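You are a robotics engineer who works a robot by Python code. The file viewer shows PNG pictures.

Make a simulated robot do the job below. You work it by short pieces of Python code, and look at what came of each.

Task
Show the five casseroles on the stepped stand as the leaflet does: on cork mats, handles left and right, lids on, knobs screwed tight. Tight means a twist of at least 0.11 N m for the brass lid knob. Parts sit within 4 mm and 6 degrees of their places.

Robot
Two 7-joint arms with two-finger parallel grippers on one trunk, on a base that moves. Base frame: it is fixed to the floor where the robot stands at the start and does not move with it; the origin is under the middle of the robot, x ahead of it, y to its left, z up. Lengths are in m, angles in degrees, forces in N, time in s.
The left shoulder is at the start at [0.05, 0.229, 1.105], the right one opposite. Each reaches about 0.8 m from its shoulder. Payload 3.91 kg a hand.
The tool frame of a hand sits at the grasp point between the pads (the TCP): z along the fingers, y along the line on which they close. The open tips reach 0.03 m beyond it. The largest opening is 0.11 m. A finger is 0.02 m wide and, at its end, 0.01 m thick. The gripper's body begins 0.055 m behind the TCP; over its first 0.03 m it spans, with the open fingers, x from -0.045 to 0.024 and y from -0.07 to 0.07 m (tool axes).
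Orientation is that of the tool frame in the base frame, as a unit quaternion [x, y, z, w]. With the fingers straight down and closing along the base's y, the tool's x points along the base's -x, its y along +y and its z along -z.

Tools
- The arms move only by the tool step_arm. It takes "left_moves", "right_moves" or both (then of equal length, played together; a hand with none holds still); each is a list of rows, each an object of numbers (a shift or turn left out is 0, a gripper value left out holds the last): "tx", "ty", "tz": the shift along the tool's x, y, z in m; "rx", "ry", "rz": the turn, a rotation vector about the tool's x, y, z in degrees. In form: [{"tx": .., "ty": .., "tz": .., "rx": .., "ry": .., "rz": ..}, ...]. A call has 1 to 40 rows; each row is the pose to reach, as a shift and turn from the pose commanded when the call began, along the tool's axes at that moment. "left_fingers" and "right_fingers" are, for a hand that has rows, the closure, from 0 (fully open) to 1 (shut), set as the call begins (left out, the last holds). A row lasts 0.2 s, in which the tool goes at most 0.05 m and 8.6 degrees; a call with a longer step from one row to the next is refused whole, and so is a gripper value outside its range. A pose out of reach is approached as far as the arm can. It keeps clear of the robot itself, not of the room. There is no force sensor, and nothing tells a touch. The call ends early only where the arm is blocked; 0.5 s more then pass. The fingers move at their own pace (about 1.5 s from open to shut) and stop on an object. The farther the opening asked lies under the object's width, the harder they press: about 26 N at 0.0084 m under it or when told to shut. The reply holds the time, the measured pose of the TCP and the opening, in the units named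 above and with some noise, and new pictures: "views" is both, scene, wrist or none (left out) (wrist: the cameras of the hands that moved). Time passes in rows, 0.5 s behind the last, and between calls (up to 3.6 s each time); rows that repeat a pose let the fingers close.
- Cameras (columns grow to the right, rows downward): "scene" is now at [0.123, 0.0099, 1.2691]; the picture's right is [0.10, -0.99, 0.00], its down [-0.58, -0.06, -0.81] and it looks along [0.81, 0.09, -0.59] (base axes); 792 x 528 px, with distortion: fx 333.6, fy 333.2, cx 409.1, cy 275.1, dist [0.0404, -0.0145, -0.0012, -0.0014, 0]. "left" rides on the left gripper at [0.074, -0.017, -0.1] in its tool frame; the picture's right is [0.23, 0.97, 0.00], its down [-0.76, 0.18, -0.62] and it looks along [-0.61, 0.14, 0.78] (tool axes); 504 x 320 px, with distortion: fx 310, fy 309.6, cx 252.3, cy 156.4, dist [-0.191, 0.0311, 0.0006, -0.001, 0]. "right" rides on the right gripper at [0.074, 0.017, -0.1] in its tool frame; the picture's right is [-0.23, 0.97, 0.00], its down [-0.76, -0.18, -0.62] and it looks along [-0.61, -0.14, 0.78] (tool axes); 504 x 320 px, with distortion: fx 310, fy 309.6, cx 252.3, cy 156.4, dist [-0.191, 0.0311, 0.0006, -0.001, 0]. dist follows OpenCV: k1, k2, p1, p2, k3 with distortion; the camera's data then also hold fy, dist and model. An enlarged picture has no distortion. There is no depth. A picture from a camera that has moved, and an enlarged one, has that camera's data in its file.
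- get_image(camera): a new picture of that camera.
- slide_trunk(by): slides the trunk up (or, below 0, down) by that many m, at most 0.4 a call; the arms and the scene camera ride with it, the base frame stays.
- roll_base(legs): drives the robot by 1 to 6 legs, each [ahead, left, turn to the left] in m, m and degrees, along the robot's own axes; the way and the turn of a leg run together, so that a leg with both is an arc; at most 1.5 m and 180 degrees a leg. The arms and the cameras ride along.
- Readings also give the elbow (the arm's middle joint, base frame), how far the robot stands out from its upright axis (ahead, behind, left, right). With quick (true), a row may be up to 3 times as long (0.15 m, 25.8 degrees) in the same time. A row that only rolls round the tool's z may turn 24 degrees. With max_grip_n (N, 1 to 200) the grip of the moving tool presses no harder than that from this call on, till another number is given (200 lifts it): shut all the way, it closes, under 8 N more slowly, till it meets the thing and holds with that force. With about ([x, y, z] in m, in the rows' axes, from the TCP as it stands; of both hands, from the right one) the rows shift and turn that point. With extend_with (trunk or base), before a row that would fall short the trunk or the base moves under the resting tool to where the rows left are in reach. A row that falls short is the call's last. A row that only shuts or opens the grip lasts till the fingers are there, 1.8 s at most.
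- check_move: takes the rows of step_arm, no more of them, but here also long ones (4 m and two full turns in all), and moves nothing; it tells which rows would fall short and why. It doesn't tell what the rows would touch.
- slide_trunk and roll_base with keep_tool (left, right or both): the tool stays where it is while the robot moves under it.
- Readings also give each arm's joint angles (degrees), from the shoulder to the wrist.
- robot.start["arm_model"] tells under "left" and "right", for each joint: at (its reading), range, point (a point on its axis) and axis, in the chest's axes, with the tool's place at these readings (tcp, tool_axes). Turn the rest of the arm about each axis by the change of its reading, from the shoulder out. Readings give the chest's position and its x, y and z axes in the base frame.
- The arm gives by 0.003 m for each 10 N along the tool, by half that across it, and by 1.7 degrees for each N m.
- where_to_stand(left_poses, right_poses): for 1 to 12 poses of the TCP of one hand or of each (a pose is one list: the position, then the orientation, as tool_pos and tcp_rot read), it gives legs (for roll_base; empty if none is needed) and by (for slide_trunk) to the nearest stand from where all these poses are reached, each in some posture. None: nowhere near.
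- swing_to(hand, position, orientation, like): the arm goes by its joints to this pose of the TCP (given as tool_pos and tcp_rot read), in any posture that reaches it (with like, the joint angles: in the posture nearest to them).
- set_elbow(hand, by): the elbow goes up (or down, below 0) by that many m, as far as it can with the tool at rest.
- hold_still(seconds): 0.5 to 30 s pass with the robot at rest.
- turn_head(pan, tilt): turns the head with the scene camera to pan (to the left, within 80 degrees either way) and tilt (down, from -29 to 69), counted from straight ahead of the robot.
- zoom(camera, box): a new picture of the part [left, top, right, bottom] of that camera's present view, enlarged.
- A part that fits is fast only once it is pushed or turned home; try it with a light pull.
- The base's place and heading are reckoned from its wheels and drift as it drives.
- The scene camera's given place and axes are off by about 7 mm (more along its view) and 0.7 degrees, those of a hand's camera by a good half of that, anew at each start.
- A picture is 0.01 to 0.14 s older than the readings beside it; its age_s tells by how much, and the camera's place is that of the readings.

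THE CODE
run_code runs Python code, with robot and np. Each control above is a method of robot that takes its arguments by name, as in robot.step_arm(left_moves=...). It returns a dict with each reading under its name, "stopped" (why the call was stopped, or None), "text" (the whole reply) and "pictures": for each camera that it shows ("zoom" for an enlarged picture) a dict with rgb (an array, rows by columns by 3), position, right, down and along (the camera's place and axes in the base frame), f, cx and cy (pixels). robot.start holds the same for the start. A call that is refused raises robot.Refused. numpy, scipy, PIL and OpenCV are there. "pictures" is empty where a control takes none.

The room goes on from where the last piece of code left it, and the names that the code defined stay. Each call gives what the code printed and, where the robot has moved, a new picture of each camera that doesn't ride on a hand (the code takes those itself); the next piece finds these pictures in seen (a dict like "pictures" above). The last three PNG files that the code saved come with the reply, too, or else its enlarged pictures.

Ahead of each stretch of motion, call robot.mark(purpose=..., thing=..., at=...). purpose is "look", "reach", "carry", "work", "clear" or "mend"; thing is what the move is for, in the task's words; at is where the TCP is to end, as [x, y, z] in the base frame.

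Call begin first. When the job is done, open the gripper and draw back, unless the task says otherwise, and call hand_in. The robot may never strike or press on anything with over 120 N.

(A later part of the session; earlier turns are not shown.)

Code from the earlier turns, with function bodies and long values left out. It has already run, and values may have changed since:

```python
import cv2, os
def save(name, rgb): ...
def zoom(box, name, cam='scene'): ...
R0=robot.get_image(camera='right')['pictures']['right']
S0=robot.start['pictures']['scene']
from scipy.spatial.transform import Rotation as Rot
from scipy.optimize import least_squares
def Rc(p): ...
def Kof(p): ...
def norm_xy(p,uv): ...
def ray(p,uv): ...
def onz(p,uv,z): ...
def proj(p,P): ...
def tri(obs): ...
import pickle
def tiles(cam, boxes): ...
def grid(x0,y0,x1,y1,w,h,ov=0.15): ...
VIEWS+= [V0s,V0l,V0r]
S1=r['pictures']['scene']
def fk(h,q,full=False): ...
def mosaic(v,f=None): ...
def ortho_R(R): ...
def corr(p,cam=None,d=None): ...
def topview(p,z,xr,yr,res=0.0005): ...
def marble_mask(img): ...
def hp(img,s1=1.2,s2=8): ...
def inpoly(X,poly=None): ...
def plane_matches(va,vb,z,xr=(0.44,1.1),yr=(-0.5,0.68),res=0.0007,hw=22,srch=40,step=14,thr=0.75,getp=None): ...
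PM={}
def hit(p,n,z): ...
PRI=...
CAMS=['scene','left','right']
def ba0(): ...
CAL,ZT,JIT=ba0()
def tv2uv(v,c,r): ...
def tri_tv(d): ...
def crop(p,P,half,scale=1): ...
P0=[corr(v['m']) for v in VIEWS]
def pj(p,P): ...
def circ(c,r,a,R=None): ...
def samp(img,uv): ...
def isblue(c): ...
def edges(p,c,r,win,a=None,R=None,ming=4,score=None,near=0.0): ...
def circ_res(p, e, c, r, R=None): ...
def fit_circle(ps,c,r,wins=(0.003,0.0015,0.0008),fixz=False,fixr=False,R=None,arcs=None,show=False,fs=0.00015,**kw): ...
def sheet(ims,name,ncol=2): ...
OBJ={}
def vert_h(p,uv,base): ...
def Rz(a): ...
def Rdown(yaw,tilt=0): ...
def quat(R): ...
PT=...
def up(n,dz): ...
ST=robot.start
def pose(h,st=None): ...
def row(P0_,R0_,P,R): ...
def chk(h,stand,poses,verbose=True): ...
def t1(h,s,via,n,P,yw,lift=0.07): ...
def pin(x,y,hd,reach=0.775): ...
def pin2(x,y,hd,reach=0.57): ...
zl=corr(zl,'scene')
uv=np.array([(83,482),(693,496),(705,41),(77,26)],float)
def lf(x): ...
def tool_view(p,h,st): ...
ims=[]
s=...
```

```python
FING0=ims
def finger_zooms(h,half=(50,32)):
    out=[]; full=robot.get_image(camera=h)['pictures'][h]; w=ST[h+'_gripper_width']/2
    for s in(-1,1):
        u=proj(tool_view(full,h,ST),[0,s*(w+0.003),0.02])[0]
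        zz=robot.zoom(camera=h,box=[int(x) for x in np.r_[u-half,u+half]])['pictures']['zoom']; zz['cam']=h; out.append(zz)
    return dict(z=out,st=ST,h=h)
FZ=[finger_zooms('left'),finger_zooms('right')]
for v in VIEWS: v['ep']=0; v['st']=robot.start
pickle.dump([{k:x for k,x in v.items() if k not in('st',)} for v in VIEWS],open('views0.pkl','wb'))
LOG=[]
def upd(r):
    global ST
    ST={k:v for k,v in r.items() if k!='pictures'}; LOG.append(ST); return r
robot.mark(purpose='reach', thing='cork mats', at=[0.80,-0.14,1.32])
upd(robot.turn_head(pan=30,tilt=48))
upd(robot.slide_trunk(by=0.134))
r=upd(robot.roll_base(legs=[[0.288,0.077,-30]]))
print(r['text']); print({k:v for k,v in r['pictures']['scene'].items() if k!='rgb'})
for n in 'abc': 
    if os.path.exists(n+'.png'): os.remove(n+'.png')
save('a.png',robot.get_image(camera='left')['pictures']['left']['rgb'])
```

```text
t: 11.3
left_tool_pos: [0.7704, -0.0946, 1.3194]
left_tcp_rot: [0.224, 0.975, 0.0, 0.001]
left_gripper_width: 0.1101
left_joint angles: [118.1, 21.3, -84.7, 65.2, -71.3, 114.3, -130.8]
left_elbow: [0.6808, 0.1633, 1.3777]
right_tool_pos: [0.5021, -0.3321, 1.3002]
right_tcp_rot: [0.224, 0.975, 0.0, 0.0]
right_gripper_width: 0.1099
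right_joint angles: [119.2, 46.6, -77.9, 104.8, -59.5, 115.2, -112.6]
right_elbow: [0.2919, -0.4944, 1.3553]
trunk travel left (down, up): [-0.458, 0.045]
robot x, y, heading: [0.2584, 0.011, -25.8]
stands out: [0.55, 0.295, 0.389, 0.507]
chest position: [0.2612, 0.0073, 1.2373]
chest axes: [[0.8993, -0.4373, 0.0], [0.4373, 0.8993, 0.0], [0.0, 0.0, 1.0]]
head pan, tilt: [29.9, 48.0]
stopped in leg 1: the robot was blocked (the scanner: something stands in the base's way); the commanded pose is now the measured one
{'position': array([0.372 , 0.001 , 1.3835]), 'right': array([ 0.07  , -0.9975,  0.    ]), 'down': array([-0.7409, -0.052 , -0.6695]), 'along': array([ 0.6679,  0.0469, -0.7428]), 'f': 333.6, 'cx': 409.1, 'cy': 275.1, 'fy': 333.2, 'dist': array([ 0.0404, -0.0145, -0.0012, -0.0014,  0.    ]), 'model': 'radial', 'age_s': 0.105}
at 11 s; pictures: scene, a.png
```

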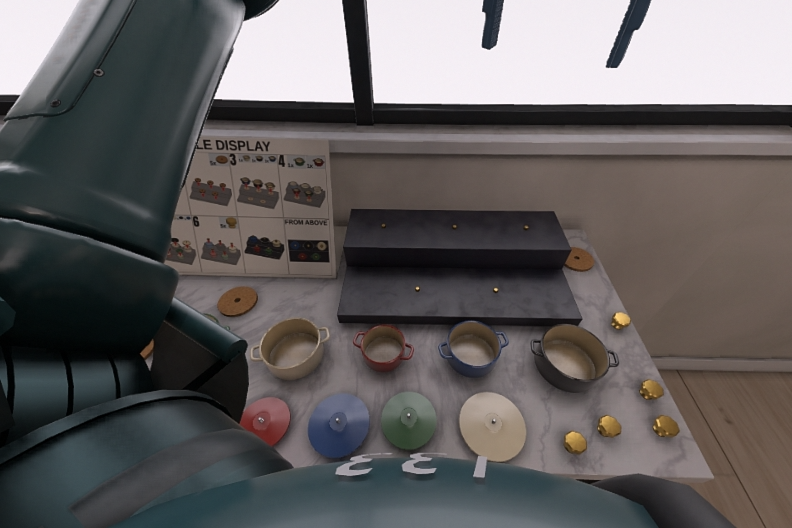

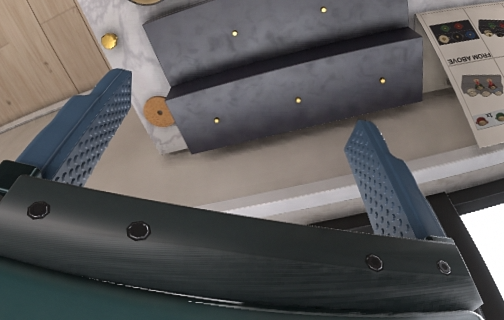

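```python
EP={0:np.zeros(6)}; CUR=1; EP[1]=np.zeros(6)   # epoch: world = Rot(e[:3]) * (odo - PIV) + PIV + e[3:]
PIV=np.array([0.7,0,0.8])
def epT(e): 
    R=Rot.from_rotvec(e[:3]).as_matrix(); return R,PIV+e[3:]-R@PIV
def wview(p,ep,cam=None,d=None,e=None):
    q=corr(p,cam,d); R,t=epT(EP[ep] if e is None else e)
    q['position']=R@q['position']+t
    for k in('right','down','along'): q[k]=R@q[k]
    return q
def W(v): return wview(v['m'],v['ep'],d=CAL[v['cam']]+v.get('jit',0))
def capture(cam,region=None,size=None,tag=''):
    full=robot.get_image(camera=cam)['pictures'][cam]; full['cam']=cam
    if cam=='scene': boxes=grid(*(region or (150,190,720,480)),*(size or (165,110)))
    else: boxes=grid(*(region or (0,0,504,220)),*(size or (189,120)))
    v=dict(cam=cam,full=full,tiles=tiles(cam,boxes),tag=tag,ep=CUR,st=ST); mosaic(v); v.pop('tiles'); return v
def clean():
    for f in os.listdir('.'):
        if f.endswith('.png'): os.remove(f)
v=capture('scene',tag='A0'); VIEWS.append(v)
v=capture('left',tag='A0'); VIEWS.append(v)
v=capture('right',tag='A0'); VIEWS.append(v)
clean()
for i,n in zip((4,5,6),'abc'): save(n+'.png',topview(W(VIEWS[i]),ZT,(0.44,1.1),(-0.5,0.68),0.0012)[0])
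for b in (4,5,6):
    M=plane_matches(VIEWS[0],VIEWS[b],ZT,srch=55,getp=W); print(b,len(M),np.median(M[:,6:],0) if len(M) else '')
```

```text
4 238 [0.0048 0.0024 0.9199]
5 24 [0.004  0.0017 0.8828]
6 96 [0.0061 0.0035 0.91  ]
at 11 s; pictures: a.png, b.png, c.png
```

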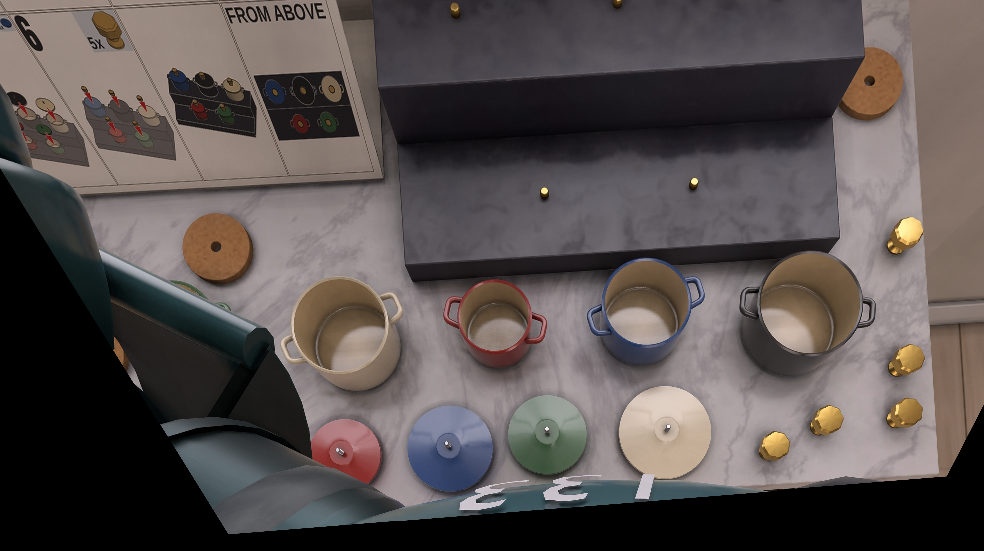

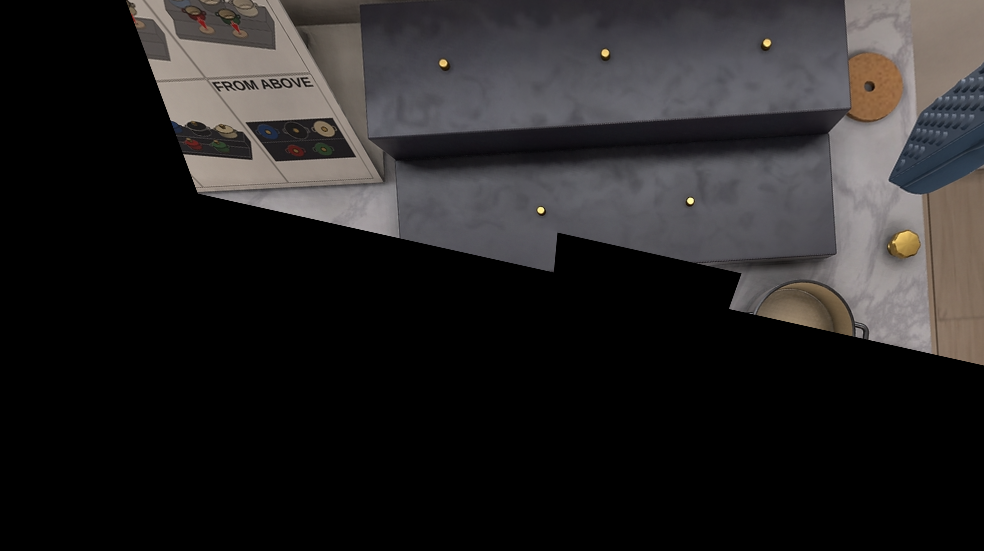

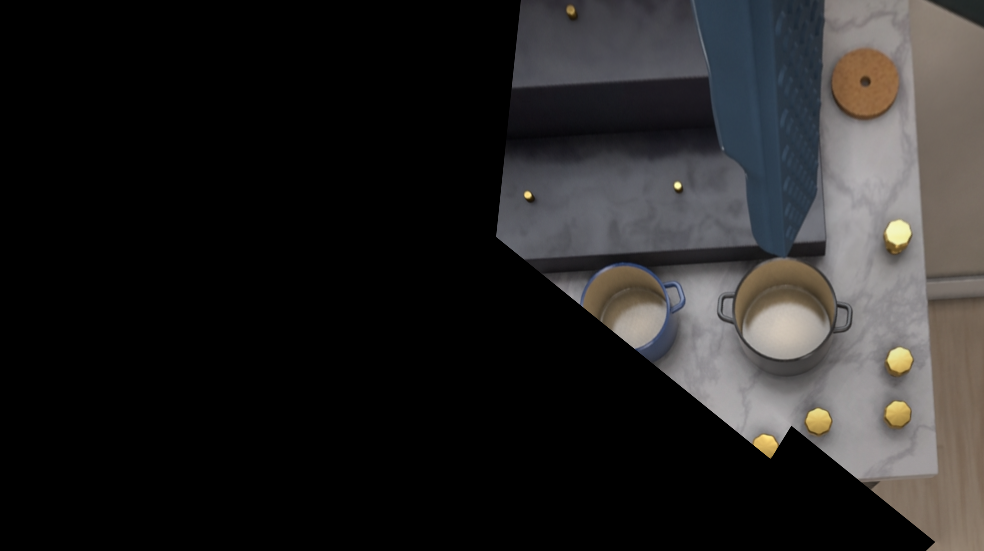

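```python
print([l['t'] for l in LOG])
c1=wview(S1,0,'scene'); c0=wview(S0,0,'scene')
pr=VIEWS[2]['m']; pr=W(VIEWS[2])
im=crop(pr,[0.56,-0.39,0.4],0.35,3); save('a.png',im['rgb']); LEGC=im
im=crop(W(VIEWS[0]),[0.56,-0.39,0.75],0.12,2); save('b.png',im['rgb']); LEGS=im
print(onz(c0,[(245,517),(256,512),(231,505),(296,387),(522,398)],0.0))
print(onz(wview(R0,0,'right'),[(212,19),(222,17),(225,24)],0.0))
for s in [(0.3,0,-30),(0.28,0.05,-30),(0.28,0.08,-26),(0.33,0.0,-26),(0.3,0.08,0),(0.34,0.08,0),(0.3,0.08,30)]:
    print(s,pin(*s,0.74))
```

```text
[2.7, 4.9, 11.3]
[[ 0.5042  0.5846  0.    ]
 [ 0.521   0.5564  0.    ]
 [ 0.5314  0.6476  0.    ]
 [ 0.9921  0.6146  0.    ]
 [ 1.0522 -0.3776  0.    ]]
[[ 0.5567 -0.4242  0.    ]
 [ 0.5586 -0.3828  0.    ]
 [ 0.5892 -0.3788  0.    ]]
(0.3, 0, -30) legs: None by: None
(0.28, 0.05, -30) legs: None by: None
(0.28, 0.08, -26) legs: [[0.0, 0.075, 0.0]] by: -0.2
(0.33, 0.0, -26) legs: None by: None
(0.3, 0.08, 0) legs: [[0.0, 0.075, 0.0], [0.0, 0.0, 30.0]] by: -0.1
(0.34, 0.08, 0) legs: None by: None
(0.3, 0.08, 30) legs: [[0.0, 0.075, 0.0], [0.0, 0.0, 60.0]] by: -0.2
at 11 s; pictures: scene, a.png, b.png
```

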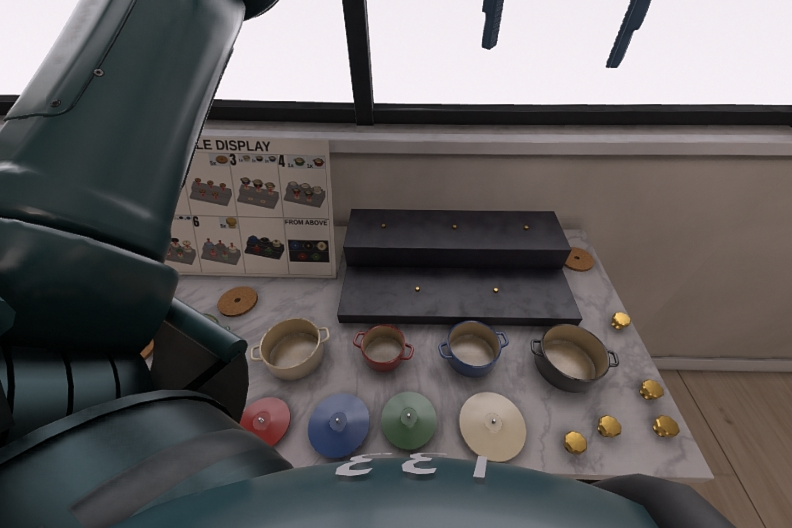

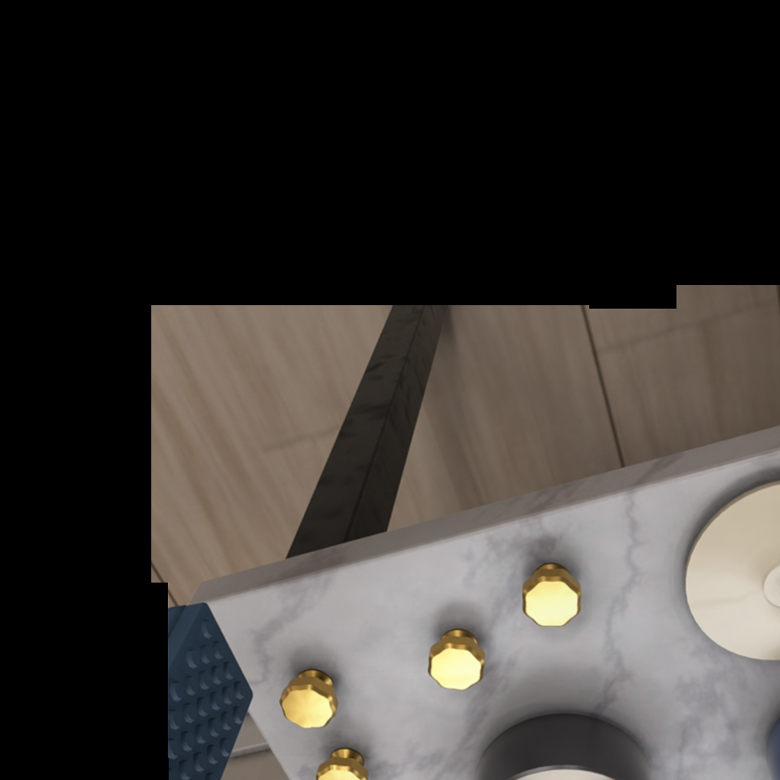

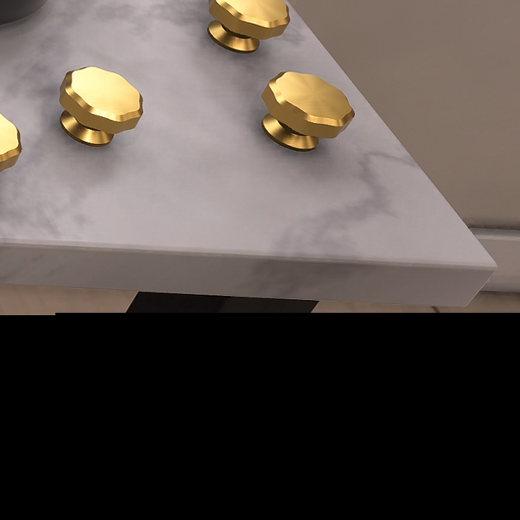

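```python
def pin3(a,l,dh,zc,reach=0.76):
    x0,y0,_=ST['chest position']; h0=np.degrees(np.arctan2(ST['chest axes'][0][1],ST['chest axes'][0][0]))
    o=np.array([x0,y0,0])+Rz(h0)@[a,l,0]; hd=h0+dh
    L=[];R_=[]
    for s,lst in((1,L),(-1,R_)):
        for ang in (s*90,s*120):
            d=Rz(ang)@[1,0,0]; P=np.array([0.05,s*0.229,zc])+reach*d
            lst.append(list(o+Rz(hd)@P)+quat(Rz(hd)@Rz(ang)@np.array([[0,0,1],[0,1,0],[-1,0,0.]])))
        for el in (60,):
            Rr=Rz(s*30)@Rot.from_euler('y',-el,degrees=True).as_matrix()
            P=np.array([0.05,s*0.229,zc])+reach*(Rr@[1,0,0])
            lst.append(list(o+Rz(hd)@P)+quat(Rz(hd)@Rr@np.array([[0,0,1],[0,1,0],[-1,0,0.]])))
    return o[:2].round(3),round(hd),zc,robot.where_to_stand(left_poses=L,right_poses=R_)['text'].replace('\n',' ')
for a,l,dh in [(-0.075,0,0),(0,0.075,0),(0,0.075,15),(0,0.075,30),(0,0.075,45),(0,0.075,60)]:
    for zc in (1.04,1.137,1.237): print(a,l,dh,pin3(a,l,dh,zc))
```

```text
-0.075 0 0 (array([0.194, 0.04 ]), -26, 1.04, 'legs: [[-0.075, 0.0, 0.0]] by: -0.1')
-0.075 0 0 (array([0.194, 0.04 ]), -26, 1.137, 'legs: [[-0.075, 0.0, 0.0]] by: 0.0')
-0.075 0 0 (array([0.194, 0.04 ]), -26, 1.237, 'legs: [[-0.075, 0.0, 0.0]] by: 0.0')
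0 0.075 0 (array([0.294, 0.075]), -26, 1.04, 'legs: [[0.0, 0.075, 0.0]] by: -0.2')
0 0.075 0 (array([0.294, 0.075]), -26, 1.137, 'legs: None by: None')
0 0.075 0 (array([0.294, 0.075]), -26, 1.237, 'legs: None by: None')
0 0.075 15 (array([0.294, 0.075]), -11, 1.04, 'legs: [[0.0, 0.075, 0.0], [0.0, 0.0, 15.0]] by: -0.1')
0 0.075 15 (array([0.294, 0.075]), -11, 1.137, 'legs: [[0.0, 0.075, 0.0], [0.0, 0.0, 15.0]] by: -0.1')
0 0.075 15 (array([0.294, 0.075]), -11, 1.237, 'legs: None by: None')
0 0.075 30 (array([0.294, 0.075]), 4, 1.04, 'legs: [[0.0, 0.075, 0.0], [0.0, 0.0, 30.0]] by: -0.1')
0 0.075 30 (array([0.294, 0.075]), 4, 1.137, 'legs: [[0.0, 0.075, 0.0], [0.0, 0.0, 30.0]] by: 0.0')
0 0.075 30 (array([0.294, 0.075]), 4, 1.237, 'legs: [[0.0, 0.075, 0.0], [0.0, 0.0, 30.0]] by: 0.0')
0 0.075 45 (array([0.294, 0.075]), 19, 1.04, 'legs: None by: None')
0 0.075 45 (array([0.294, 0.075]), 19, 1.137, 'legs: None by: None')
0 0.075 45 (array([0.294, 0.075]), 19, 1.237, 'legs: None by: None')
0 0.075 60 (array([0.294, 0.075]), 34, 1.04, 'legs: [[0.0, 0.075, 0.0], [0.0, 0.0, 60.0]] by: -0.2')
0 0.075 60 (array([0.294, 0.075]), 34, 1.137, 'legs: None by: None')
0 0.075 60 (array([0.294, 0.075]), 34, 1.237, 'legs: None by: None')
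at 11 s; pictures: scene
```

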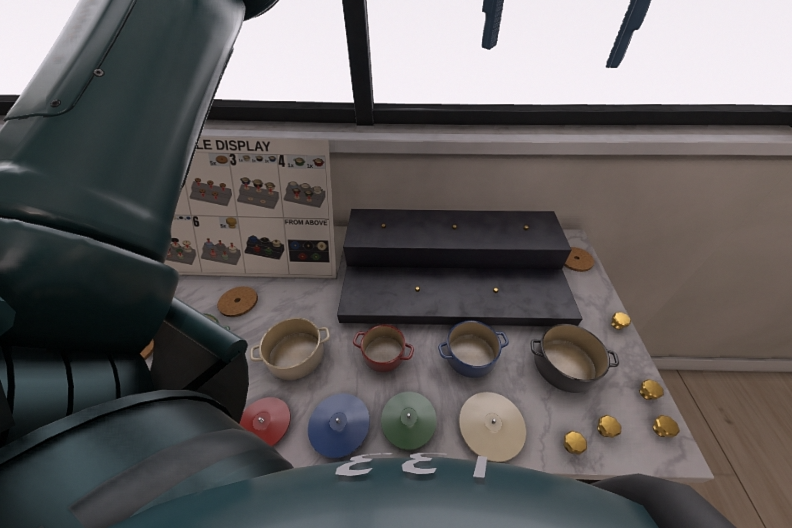

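```python
for dh in (0,-15,-30,-60):
    s=''
    for a,l in [(-0.075,0.075),(0,0),(-0.075,0.15),(0.15,-0.225),(0.075,-0.075),(0,0.075),(-0.075,0.225),(0.15,-0.15),(0.075,0)]:
        o,hd,zc,t=pin3(a,l,dh,1.237)
        s+=' %.3f:%s'%(0.244-0.873*a-0.488*l,'no' if 'None' in t else t.split('by:')[1].strip())
    print(hd,s)
```

```text
-26  0.273:0.0 0.244:0.0 0.236:no 0.223:no 0.215:no 0.207:no 0.200:no 0.186:no 0.179:no
-41  0.273:0.0 0.244:no 0.236:no 0.223:no 0.215:no 0.207:no 0.200:no 0.186:no 0.179:no
-56  0.273:0.0 0.244:no 0.236:no 0.223:no 0.215:no 0.207:no 0.200:no 0.186:no 0.179:no
-86  0.273:0.0 0.244:0.0 0.236:0.0 0.223:no 0.215:no 0.207:no 0.200:no 0.186:no 0.179:no
at 11 s; pictures: scene
```

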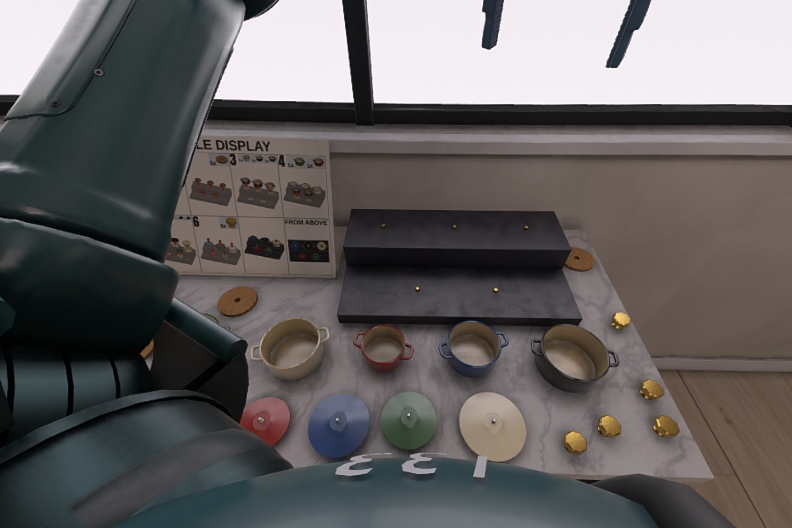

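```python
for a,l,dh in [(0.075,-0.225,-30),(0.075,-0.225,-15),(0.075,-0.3,-30),(0.075,-0.225,-60),(0.15,-0.3,-30),(0,-0.15,-30),(0.075,-0.15,-30)]: print(a,l,dh,pin3(a,l,dh,1.237))
TY=3.35
def uw(u,w): return np.array([0.499,0,0])+Rz(TY)@[u,w,0]
def stand_of(u,w,th,z):
    hd=TY-th; b=uw(u,w)-Rz(hd)@[0.05,0.229,0]; return (b[0],b[1],hd,z)
sA=(0.256,0.004,-25.9,1.237)
via=[([0.8,0.1,1.15],Rdown(30)),([0.8,0.2,0.98],Rdown(60))]
for n,yw in [('m1',130),('m2',120),('m3',110),('m4',100),('B1',60),('F1',60),('F2',40)]: t1('left',sA,via,n,PT[n],yw,0.04)
sB=stand_of(-0.05,-0.17,62,1.2); print(sB)
via=[([0.8,-0.35,1.15],Rdown(0)),([0.85,-0.2,0.98],Rdown(60))]
for n,yw in [('m5',93),('B2',70),('B3',70)]: t1('left',sB,via,n,PT[n],yw,0.12)
sC=stand_of(-0.06,-0.05,56,1.28); print(sC)
for n,P,yw in [('B3k',up('B3',.08),60),('B1k',up('B1',.08),90),('Lblack',[.536,.426,.85],150),('Lred',[.549,.26,.85],140),('Lblue',[.556,.136,.85],130),('Lcream',[.574,-.117,.85],30),('Lgreen',[.572,.022,.85],90),('k1',[.555,-.243,.84],0),('k2',[.585,-.305,.84],0),('k3',[.59,-.394,.84],0),('Pg',[.65,.42,.84],120)]:
    t1('left',sC,via+[([0.75,P[1]*0.8,0.95],Rdown(yw))],n,P,yw,0.04)
```

```text
0.075 -0.225 -30 (array([ 0.23 , -0.228]), -56, 1.237, 'legs: [[0.075, -0.225, 0.0], [0.0, 0.0, -30.0]] by: 0.0')
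0.075 -0.225 -15 (array([ 0.23 , -0.228]), -41, 1.237, 'legs: [[0.075, -0.225, 0.0], [0.0, 0.0, -15.0]] by: 0.0')
0.075 -0.3 -30 (array([ 0.197, -0.295]), -56, 1.237, 'legs: [[0.075, -0.3, 0.0], [0.0, 0.0, -30.0]] by: 0.0')
0.075 -0.225 -60 (array([ 0.23 , -0.228]), -86, 1.237, 'legs: [[0.075, -0.225, 0.0], [0.0, 0.0, -60.0]] by: 0.0')
0.15 -0.3 -30 (array([ 0.265, -0.328]), -56, 1.237, 'legs: None by: None')
0 -0.15 -30 (array([ 0.196, -0.128]), -56, 1.237, 'legs: [[0.0, -0.15, 0.0], [0.0, 0.0, -30.0]] by: 0.0')
0.075 -0.15 -30 (array([ 0.263, -0.16 ]), -56, 1.237, 'legs: None by: None')
m1 130 every row is in reach
m2 120 every row is in reach
m3 110 every row is in reach
m4 100 every row is in reach
B1 60 every row is in reach
F1 60 every row is in reach
F2 40 every row is in reach
(np.float64(0.2374390224058102), np.float64(-0.24907159510927446), -58.65, 1.2)
m5 93 every row is in reach
B2 70 every row is in reach
B3 70 every row is in reach
(np.float64(0.22964791450667335), np.float64(-0.15260371418067648), -52.65, 1.28)
B3k 60 every row is in reach
B1k 90 every row is in reach
Lblack 150 left hand would fall short: row 3, 4, 5 (row 3: joint 7 at its end (1 is at the shoulder); short by 0.342 m and 167.0 degrees; another posture of the arm reaches the last pose; with extend_with the robot looks for a place from whi
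Lred 140 left hand would fall short: row 3, 4, 5 (row 3: joint 7 at its end (1 is at the shoulder); short by 0.255 m and 169.0 degrees; another posture of the arm reaches the last pose; with extend_with the robot looks for a place from whi
Lblue 130 left hand would fall short: row 3, 4, 5 (row 3: joint 7 at its end (1 is at the shoulder); short by 0.196 m and 175.0 degrees; another posture of the arm reaches the last pose; with extend_with the robot looks for a place from whi
Lcream 30 every row is in reach
Lgreen 90 every row is in reach
k1 0 every row is in reach
k2 0 every row is in reach
k3 0 every row is in reach
Pg 120 every row is in reach
at 11 s; pictures: scene
```

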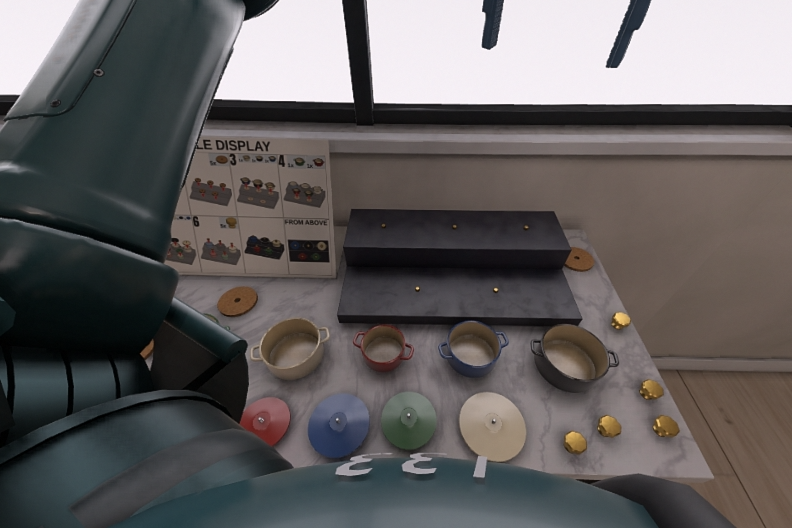

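```python
def rows_of(P0_,R0_,poses):
    rows=[]; prev=np.zeros(3)
    for P,R in poses:
        t=R0_.T@(np.asarray(P)-P0_); w=Rot.from_matrix(R0_.T@R).as_rotvec(degrees=True); n=np.linalg.norm(w)
        if n>1e-6:
            c=[w*(n+k*360)/n for k in(-1,0,1)]; w=min(c,key=lambda x:np.linalg.norm(x-prev))
        prev=w; rows.append(dict(tx=float(t[0]),ty=float(t[1]),tz=float(t[2]),rx=float(w[0]),ry=float(w[1]),rz=float(w[2])))
    return rows
def chk(h,stand,poses):
    P0_,R0_=pose(h)
    if stand is not None:
        x,y,hd,zc=stand; cp=np.array(ST['chest position']); Rc_=np.array(ST['chest axes']).T
        poses=[(cp+Rc_@Rz(-hd)@(np.asarray(P)-[x,y,zc]),ortho_R(Rc_@Rz(-hd)@R)) for P,R in poses]
    return robot.check_move(**{h+'_moves':rows_of(P0_,R0_,poses)})
for n,P,yw in [('Lblack',[.536,.426,.85],120),('Lred',[.549,.26,.85],110),('Lblue',[.556,.136,.85],100),('Lblack',[.536,.426,.85],150)]:
    t1('left',sC,via+[([0.75,P[1]*0.8,0.95],Rdown(yw))],n,P,yw,0.04)
def ba(verbose=True,jsd=(0.0007,0.0003)):
    global CAL,ZT
    idx=sorted({i for k,M in PM.items() if len(M) for i in k}); eps=sorted({VIEWS[i]['ep'] for i in idx}-{0}); nv=len(idx)
    base={i:{k:VIEWS[i]['m'][k] for k in('position','right','down','along')} for i in idx}
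    def unpack(x):
        return {c:x[6*i:6*i+6] for i,c in enumerate(CAMS)},x[18],dict(zip(idx,x[19:19+6*nv].reshape(nv,6))),{0:np.zeros(6),**dict(zip(eps,x[19+6*nv:].reshape(-1,6)))}
    def res(x,sep=False):
        cal,z,jit,ep=unpack(x); P={i:wview(base[i],None,d=cal[VIEWS[i]['cam']]+jit[i],e=ep[VIEWS[i]['ep']]) for i in idx}
        r=[]
        for (a,b),M in PM.items():
            if len(M)==0: continue
            e=(hit(P[a],M[:,:2],z)-hit(P[b],M[:,2:4],z))[:,:2]/0.0004
            if sep: print((a,b,len(M)),np.round(np.median(np.abs(e),0)*0.4,2),end='; ')
            n=np.linalg.norm(e,axis=1,keepdims=True); e=e*np.sqrt(np.log1p(n**2)/np.maximum(n**2,1e-12))
            r.append(e.ravel()*0.6)
        for c in CAMS: r.append(cal[c]/PRI[c])
        for i in idx: r.append(jit[i]/np.r_[[jsd[0]]*3,[jsd[1]]*3])
        for k in eps: r.append(ep[k]/[0.0005,0.0005,0.03,0.03,0.03,0.0003])
        for f in EXTRA: r.append(f(cal,z,P))
        return np.concatenate(r)
    x=np.r_[np.concatenate([CAL[c] for c in CAMS]),ZT,np.concatenate([VIEWS[i].get('jit',np.zeros(6)) for i in idx]),np.concatenate([EP[k] for k in eps])]
    s=least_squares(res,x,x_scale=0.001,max_nfev=40)
    sd=np.sqrt(np.diag(np.linalg.inv(s.jac.T@s.jac)))
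    CAL,ZT,jit,ep=unpack(s.x); EP.update(ep)
    for i in idx: VIEWS[i]['jit']=jit[i]
    if verbose:
        res(s.x,True); print()
        for i,c in enumerate(CAMS): print(c,np.degrees(CAL[c][:3]).round(2),(CAL[c][3:]*1000).round(1),'sd',np.degrees(sd[6*i:6*i+3]).round(2),(sd[6*i+3:6*i+6]*1000).round(1))
        print('z',round(ZT,4),round(sd[18],4))
        for k in eps: print('ep',k,np.degrees(EP[k][:3]).round(3),(EP[k][3:]*1000).round(1))
        for i in idx: print(i,VIEWS[i]['cam'],VIEWS[i]['tag'],np.degrees(jit[i][:3]).round(3),(jit[i][3:]*1000).round(2))
EXTRA=[]
for a,b in [(0,4),(3,4),(1,4),(2,4),(0,5),(4,5),(6,5),(0,6),(4,6),(2,6)]: PM[a,b]=plane_matches(VIEWS[a],VIEWS[b],ZT,srch=20,getp=W)
ba()
```

```text
Lblack 120 left hand would fall short: row 4, 5 (row 4: joint 2, 3 at its end (1 is at the shoulder); short by 0.016 m and 0.0 degrees; another posture of the arm reaches the last pose; with extend_with the robot looks for a place from which
Lred 110 left hand would fall short: row 5 (row 5: joint 2, 3 at its end (1 is at the shoulder); short by 0.027 m and 0.0 degrees; another posture of the arm reaches the last pose; with extend_with the robot looks for a place from which th
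Lblue 100 left hand would fall short: row 5 (row 5: joint 2, 3 at its end (1 is at the shoulder); short by 0.024 m and 0.0 degrees; another posture of the arm reaches the last pose; with extend_with the robot looks for a place from which th
Lblack 150 left hand would fall short: row 4, 5 (row 4: joint 2, 3 at its end (1 is at the shoulder); short by 0.016 m and 0.0 degrees; another posture of the arm reaches the last pose; with extend_with the robot looks for a place from which
(0, 1, 214) [0.2  0.15]; (0, 2, 135) [0.16 0.13]; (0, 3, 378) [0.11 0.08]; (1, 2, 82) [0.29 0.11]; (1, 3, 211) [0.21 0.13]; (2, 3, 136) [0.21 0.13]; (0, 4, 235) [0.15 0.11]; (3, 4, 195) [0.15 0.1 ]; (1, 4, 207) [0.13 0.08]; (2, 4, 118) [0.16 0.11]; (0, 5, 23) [0.17 0.09]; (4, 5, 37) [0.13 0.05]; (6, 5, 48) [0.12 0.07]; (0, 6, 83) [0.15 0.08]; (4, 6, 112) [0.12 0.08]; (2, 6, 78) [0.16 0.12]; 
scene [ 0.36 -0.12 -0.57] [-9.5 -7.  -2.9] sd [0.04 0.06 0.07] [1.1 0.7 0.9]
left [ 0.29  0.32 -0.19] [ 0.5  0.1 -0.6] sd [0.06 0.07 0.08] [1.2 1.1 1.2]
right [-0.4  -0.48 -0.4 ] [-1.4  1.2 -8.6] sd [0.06 0.07 0.08] [1.1 1.1 1.1]
z 0.8008 0.0018
ep 1 [ 0.001 -0.008 -0.279] [-3.1 -2.7 -0.1]
0 scene start [ 0.006  0.013 -0.015] [-0.    0.08 -0.06]
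1 left start [ 0.033 -0.028  0.001] [-0.17 -0.09 -0.14]
2 right start [-0.004  0.023 -0.008] [ 0.21  0.04 -0.11]
3 scene down [ 0.007 -0.019  0.006] [ 0.   -0.18  0.07]
4 scene A0 [-0.011  0.005  0.006] [-0.05  0.06 -0.01]
5 left A0 [-0.027  0.035 -0.005] [0.18 0.09 0.14]
6 right A0 [-0.004 -0.033  0.   ] [-0.23 -0.02  0.06]
at 11 s; pictures: scene
```

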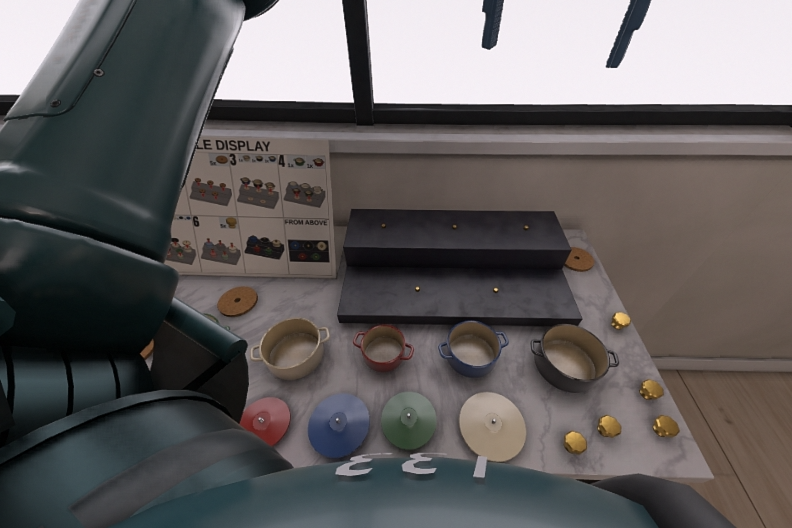

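```python
for i,h,st in((1,'left',robot.start),(5,'left',ST),(2,'right',robot.start),(6,'right',ST)):
    q=tool_view(VIEWS[i]['m'],h,st); print(h,q['position'],q['right'],q['down'],q['along'])
    P,R=fk(h,st[h+'_joint angles']); Rch=ortho_R(np.array(st['chest axes']).T); print('   fk-read',(Rch@P+st['chest position']-np.array(st[h+'_tool_pos']))*1000, st[h+'_tcp_rot'])
def dense(P0_,R0_,wps,blend=0.04,ds=0.001):
    # wps: list of (P, R[, blend]); corners rounded, turns spread along the way
    Ps=[np.asarray(P0_,float)]+[np.asarray(w[0],float) for w in wps]
    rr=rows_of(P0_,R0_,[(w[0],w[1]) for w in wps]); Ws=[np.zeros(3)]+[np.array([r['rx'],r['ry'],r['rz']]) for r in rr]
    X=[np.r_[p,w*0.0055] for p,w in zip(Ps,Ws)]; out=[X[0]]
    for i in range(1,len(X)):
        if i<len(X)-1:
            b=wps[i-1][2] if len(wps[i-1])>2 else blend
            a,c=X[i-1]-X[i],X[i+1]-X[i]; la,lc=np.linalg.norm(a[:3])+1e-9,np.linalg.norm(c[:3])+1e-9
            A=X[i]+a*min(b/la,0.5 if i>1 else 0.95); C=X[i]+c*min(b/lc,0.5 if i<len(X)-2 else 0.95)
        else: A=X[i]
        n=max(2,int(np.linalg.norm(A-out[-1])/ds)); out+=list(np.linspace(out[-1],A,n)[1:])
        if i<len(X)-1:
            for t in np.linspace(0,1,max(3,int(np.linalg.norm(C-A)/ds)))[1:]: out.append((1-t)**2*A+2*t*(1-t)*X[i]+t*t*C)
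    out=np.array(out); keep=np.r_[True,np.linalg.norm(np.diff(out,axis=0),axis=1)>1e-9]
    return out[keep]
def timed(D,v=0.22,wmax=40,acc=0.35,vend=0.0,v0=0.0):
    d=np.diff(D,axis=0); s=np.maximum(np.linalg.norm(d[:,:3],axis=1),np.linalg.norm(d[:,3:],axis=1)/0.0055*v/wmax)
    u=d/np.linalg.norm(d,axis=1,keepdims=True); k=np.r_[0,np.linalg.norm(np.diff(u[:,:3],axis=0),axis=1)/np.maximum(s[1:],1e-5),0]
    vm=np.minimum(v,np.maximum(0.04,np.sqrt(2*acc/np.maximum(k,1e-6)))); vm[0]=v0; vm[-1]=vend
    for i in range(len(s)): vm[i+1]=min(vm[i+1],np.sqrt(vm[i]**2+2*acc*s[i]))
    for i in range(len(s)-1,-1,-1): vm[i]=min(vm[i],np.sqrt(vm[i+1]**2+2*acc*s[i]))
    t=np.r_[0,np.cumsum(2*s/np.maximum(vm[1:]+vm[:-1],1e-3))]; n=max(1,int(np.ceil(t[-1]/0.2)))
    tt=np.linspace(0,t[-1],n+1)[1:]
    return np.c_[[np.interp(tt,t,D[:,j]) for j in range(6)]].T
def o2w(P,R=None):
    Re,t=epT(EP[CUR]); return Re@P+t if R is None else (Re@P+t,Re@R)
def w2o(P,R=None):
    Re,t=epT(EP[CUR]); return Re.T@(np.asarray(P)-t) if R is None else (Re.T@(np.asarray(P)-t),Re.T@R)
CMD={h:pose(h) for h in('left','right')}
def yaw_of(R): return np.degrees(np.arctan2(-R[1,0],-R[0,0]))
def plan(h,wps,**kw):
    P0_,R0_=CMD[h]; wo=[w2o(w[0],w[1])+tuple(w[2:]) for w in wps]
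    X=timed(dense(P0_,R0_,wo,kw.pop('blend',0.04)),**kw)
    rows=[dict(zip(('tx','ty','tz','rx','ry','rz'),map(float,np.r_[R0_.T@(x[:3]-P0_),x[3:]/0.0055]))) for x in X]
    return rows,wo[-1][:2]
def report(h):
    P,R=pose(h); Pc,Rc_=CMD[h]; Pw,Rw=o2w(P,R)
    print('t',ST['t'],h,'world',Pw,'yaw %.1f'%yaw_of(Rw),'meas-cmd mm',((P-Pc)*1000).round(1),'deg',Rot.from_matrix(R@Rc_.T).as_rotvec(degrees=True).round(2),'w',ST[h+'_gripper_width'],'\n   q',ST[h+'_joint angles'],'elbow',ST[h+'_elbow'],'chest',ST['chest position'],ST['stopped'] or '')
def go(h,wps,width=None,grip=None,dry=False,check=True,extra={},**kw):
    rows,end=plan(h,wps,**kw)
    if check or dry:
        t=robot.check_move(**{h+'_moves':rows})['text']
        if dry: print(len(rows),'rows',t); return
        if 'every row' not in t: raise RuntimeError(t)
    a={h+'_moves':rows}; a.update(extra)
    if width is not None: a[h+'_fingers']=float(np.clip(1-width/0.11,0,1))
    if grip is not None: a['max_grip_n']=grip
    r=upd(robot.step_arm(**a)); CMD[h]=end
    report(h)
    if r['stopped'] or 'short' in r['text']:
        print(r['text']); CMD[h]=pose(h); raise RuntimeError('stopped')
    return r
def mark(purpose,thing,at): robot.mark(purpose=purpose,thing=thing,at=[float(x) for x in w2o(at)])
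go('left',[([0.735,0.20,1.06],Rdown(20))],dry=True)
go('left',[([0.735,0.20,1.06],Rdown(20)),([0.797,0.412,0.90],Rdown(45)),([0.797,0.412,0.833],Rdown(45))],dry=True)
```

```text
left [ 0.0737 -0.0154 -0.0986] [0.2274 0.9738 0.0008] [-0.7605  0.1781 -0.6245] [-0.6082  0.1414  0.781 ]
   fk-read [ 1.5898  1.2665 -0.5763] [0.0, 1.0, 0.0, 0.0]
left [ 0.0747 -0.0172 -0.1004] [ 0.2265  0.974  -0.0007] [-0.7629  0.1769 -0.6218] [-0.6055  0.1414  0.7831]
   fk-read [-1.0597 -0.2558 -1.3303] [0.224, 0.975, 0.0, 0.001]
right [ 0.0738  0.0156 -0.0987] [-0.2272  0.9738 -0.0024] [-0.7604 -0.1789 -0.6245] [-0.6085 -0.14    0.7811]
   fk-read [ 1.9384 -0.6487 -0.0508] [0.0, 1.0, 0.0, -0.001]
right [ 0.0752  0.0182 -0.0999] [-0.228   0.9736 -0.0016] [-0.761  -0.1792 -0.6235] [-0.6073 -0.141   0.7818]
   fk-read [-0.5539 -0.6854 -1.276 ] [0.224, 0.975, 0.0, 0.0]
13 rows every row is in reach
20 rows every row is in reach
at 11 s; pictures: scene
```

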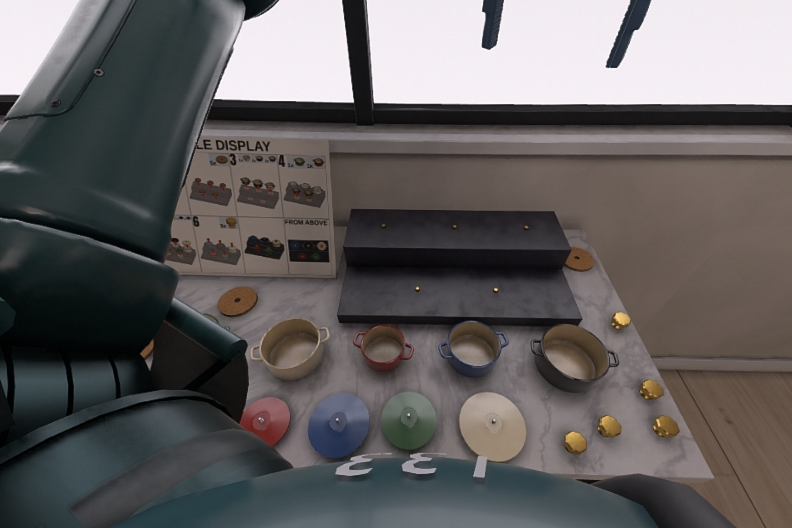

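```python
MNT=[]
def add_mnt(p,h,st):
    q=tool_view(p,h,st); MNT.append(np.r_[q['position'],q['right'],q['down'],q['along']])
add_mnt(VIEWS[1]['m'],'left',robot.start); add_mnt(VIEWS[5]['m'],'left',ST)
MP=np.array([0.0742,-0.0168,-0.0997]); MR=ortho_R(np.array([[0.2270,0.9739,0],[-0.7617,0.1775,-0.6231],[-0.6069,0.1414,0.7821]]).T)
def tool_of(p):
    R=ortho_R(Rc(p))@MR.T; return np.asarray(p['position'])-R@MP,R
CAMP=None
def meas(h='left'):
    global CAMP
    CAMP=robot.get_image(camera=h)['pictures'][h]; CAMP['cam']=h; return tool_of(CAMP)
CMD['left']=meas()
def report(h):
    P,R=meas(h); add_mnt(CAMP,h,ST); Pc,Rc_=CMD[h]; Pw,Rw=o2w(P,R)
    print('t',ST['t'],'world',Pw,'yaw %.2f'%yaw_of(Rw),'meas-cmd mm',((P-Pc)*1000).round(1),'deg',Rot.from_matrix(R@Rc_.T).as_rotvec(degrees=True).round(2),'w',ST[h+'_gripper_width'],'\n   q',ST[h+'_joint angles'],'elbow',ST[h+'_elbow'],'chest z',ST['chest position'][2],ST['stopped'] or '')
mark('reach','cork mat',[0.797,0.412,0.833])
go('left',[([0.735,0.24,1.05],Rdown(20))],width=0.098)
VIEWS.append(capture('left',tag='A1',size=(168,107))); clean(); save('a.png',VIEWS[-1]['m']['rgb'][::2,::2])
```

```text
t 14.3 world [0.737  0.2409 1.049 ] yaw 19.72 meas-cmd mm [ 2.   0.9 -1. ] deg [-0.27 -0.2  -0.28] w 0.098 
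   q [111.2, 94.3, -110.2, 121.1, -90.8, 91.3, -107.0] elbow [0.5405, 0.471, 1.2322] chest z 1.2372
at 14 s; pictures: scene, a.png
```

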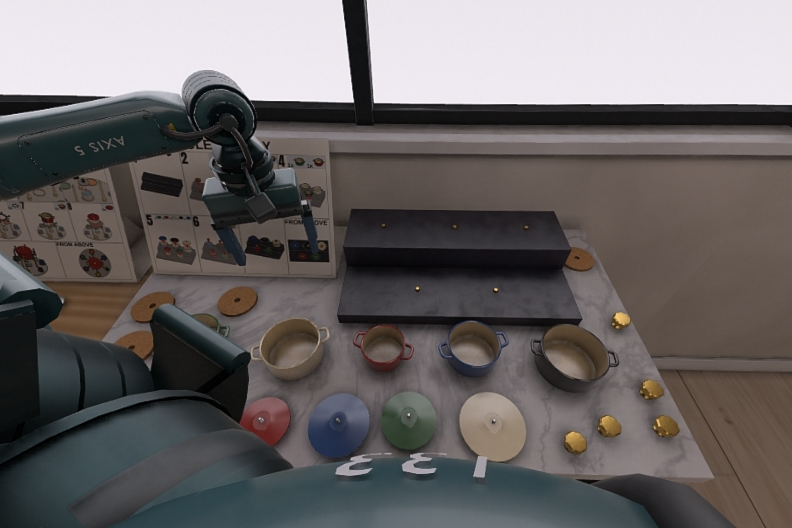

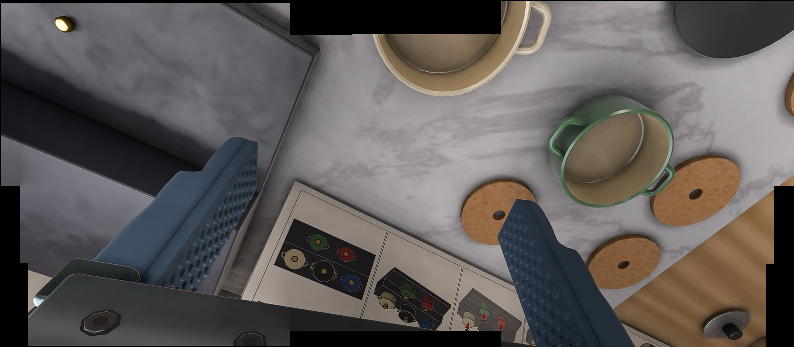

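```python
def link(b,alist,**kw):
    for a in alist:
        M=plane_matches(VIEWS[a],VIEWS[b],ZT,getp=W,**{'srch':14,**kw}); PM[a,b]=M
link(7,[0,1,4]); ba()
c,r,info=fit_circle([W(VIEWS[i]) for i in(0,1,4,7)],OBJ['m4'][0]-[0,0,0.001],0.04); print(c,r,info); OBJ['m4']=(c,r)
go('left',[([c[0],c[1],0.90],Rdown(45))])
VIEWS.append(capture('left',tag='A2',size=(168,107))); clean(); save('a.png',VIEWS[-1]['m']['rgb'][::2,::2])
```

```text
(0, 1, 214) [0.21 0.15]; (0, 2, 135) [0.16 0.13]; (0, 3, 378) [0.11 0.08]; (1, 2, 82) [0.29 0.11]; (1, 3, 211) [0.2  0.13]; (2, 3, 136) [0.21 0.12]; (0, 4, 235) [0.15 0.1 ]; (3, 4, 195) [0.14 0.1 ]; (1, 4, 207) [0.13 0.08]; (2, 4, 118) [0.16 0.1 ]; (0, 5, 23) [0.2 0.1]; (4, 5, 37) [0.13 0.06]; (6, 5, 48) [0.12 0.07]; (0, 6, 83) [0.16 0.08]; (4, 6, 112) [0.12 0.08]; (2, 6, 78) [0.17 0.12]; (0, 7, 33) [0.17 0.13]; (1, 7, 120) [0.09 0.1 ]; (4, 7, 91) [0.09 0.1 ]; 
scene [ 0.38 -0.13 -0.55] [-10.8  -6.9  -2.5] sd [0.03 0.06 0.07] [0.8 0.7 0.8]
left [ 0.29  0.33 -0.17] [ 1.9  0.4 -0.2] sd [0.06 0.07 0.08] [0.9 0.8 1. ]
right [-0.41 -0.48 -0.38] [-0.4  0.7 -8.5] sd [0.05 0.07 0.08] [0.9 0.9 0.9]
z 0.8 0.0013
ep 1 [ 0.     0.002 -0.277] [-3.4 -2.8 -0.1]
0 scene start [-0.001  0.017 -0.016] [-0.01  0.15 -0.17]
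1 left start [ 0.018 -0.038 -0.002] [-0.22 -0.   -0.01]
2 right start [-0.009  0.021 -0.012] [ 0.23  0.08 -0.03]
3 scene down [-0.002 -0.022  0.001] [-0.02 -0.09  0.02]
4 scene A0 [0.005 0.005 0.012] [-0.04 -0.1   0.14]
5 left A0 [-0.036  0.03  -0.001] [0.17 0.14 0.13]
6 right A0 [ 0.001 -0.03   0.005] [-0.23 -0.07 -0.02]
7 left A1 [ 0.024  0.014 -0.   ] [ 0.08 -0.13 -0.12]
[0.7991 0.4156 0.8076] 0.039899124178634685 [(117, 99), (94, 69), (120, 109), (94, 72)]
t 16.6 world [0.8006 0.4169 0.8984] yaw 44.91 meas-cmd mm [ 1.5  1.3 -1.6] deg [-0.03 -0.07 -0.09] w 0.098 
   q [98.2, 94.3, -125.3, 84.5, -87.9, 62.9, -119.1] elbow [0.5344, 0.4716, 1.224] chest z 1.2366
at 17 s; pictures: scene, a.png
```

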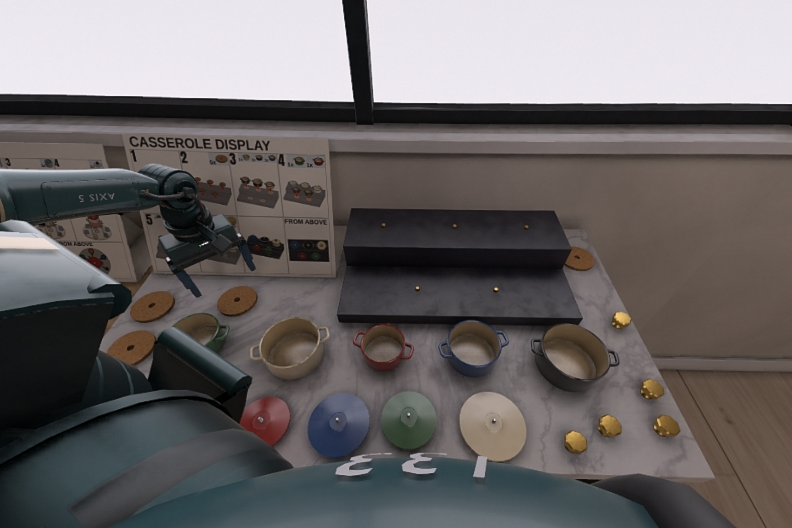

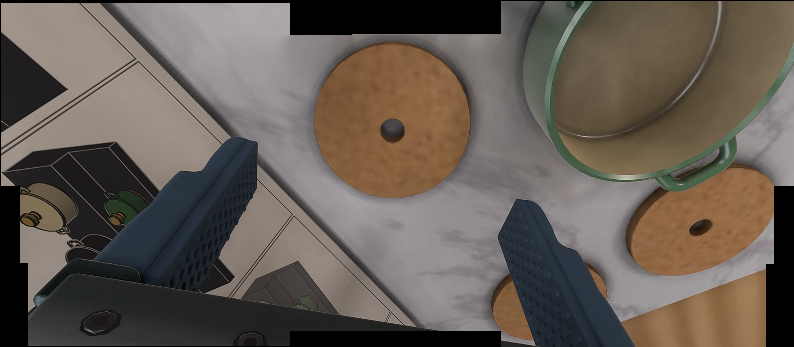

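```python
def finger_zooms(h,half=(32,20)):
    out=[]; meas(h); full=CAMP; w=ST[h+'_gripper_width']/2; P,R=tool_of(full)
    for s in(-1,1):
        u=proj(corr(full),P+R@[0,s*(w+0.002),0.03])[0]
        zz=robot.zoom(camera=h,box=[int(x) for x in np.r_[u-[40,26],u+[40,26]]])['pictures']['zoom']; zz['cam']=h; out.append(zz)
    return dict(z=out,st=ST,h=h)
FZ.append(finger_zooms('left'))
def tv(p,d=None):
    P,R=tool_of(p); q=corr(p,'left',d); q['position']=R.T@(q['position']-P)
    for k in('right','down','along'): q[k]=R.T@q[k]
    return q
def show_f(F):
    ims=[]; w=F['st']['left_gripper_width']/2
    for s,zz in zip((-1,1),F['z']):
        im=np.clip((zz['rgb']/255.)**0.6*255,0,255).astype(np.uint8); c=tv(zz)
        for u in pj(c,[[-.01,s*w,.03],[.01,s*w,.03]]): cv2.circle(im,tuple(int(round(x)) for x in u),2,(255,255,0),-1)
        print(pj(c,[[-.01,s*w,.03],[.01,s*w,.03]]).round(1).tolist(),zz['f'])
        ims.append(im)
    return ims
clean(); sheet(show_f(FZ[0])+show_f(FZ[2]),'a.png',2)
```

```text
[[326.9, 220.5], [325.2, 50.2]] 1338.6
[[132.6, 181.6], [209.6, 35.7]] 1420.4
[[288.9, 277.8], [293.0, 63.5]] 1705.4
[[180.1, 253.5], [274.5, 64.2]] 1822.7
at 17 s; pictures: a.png
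```

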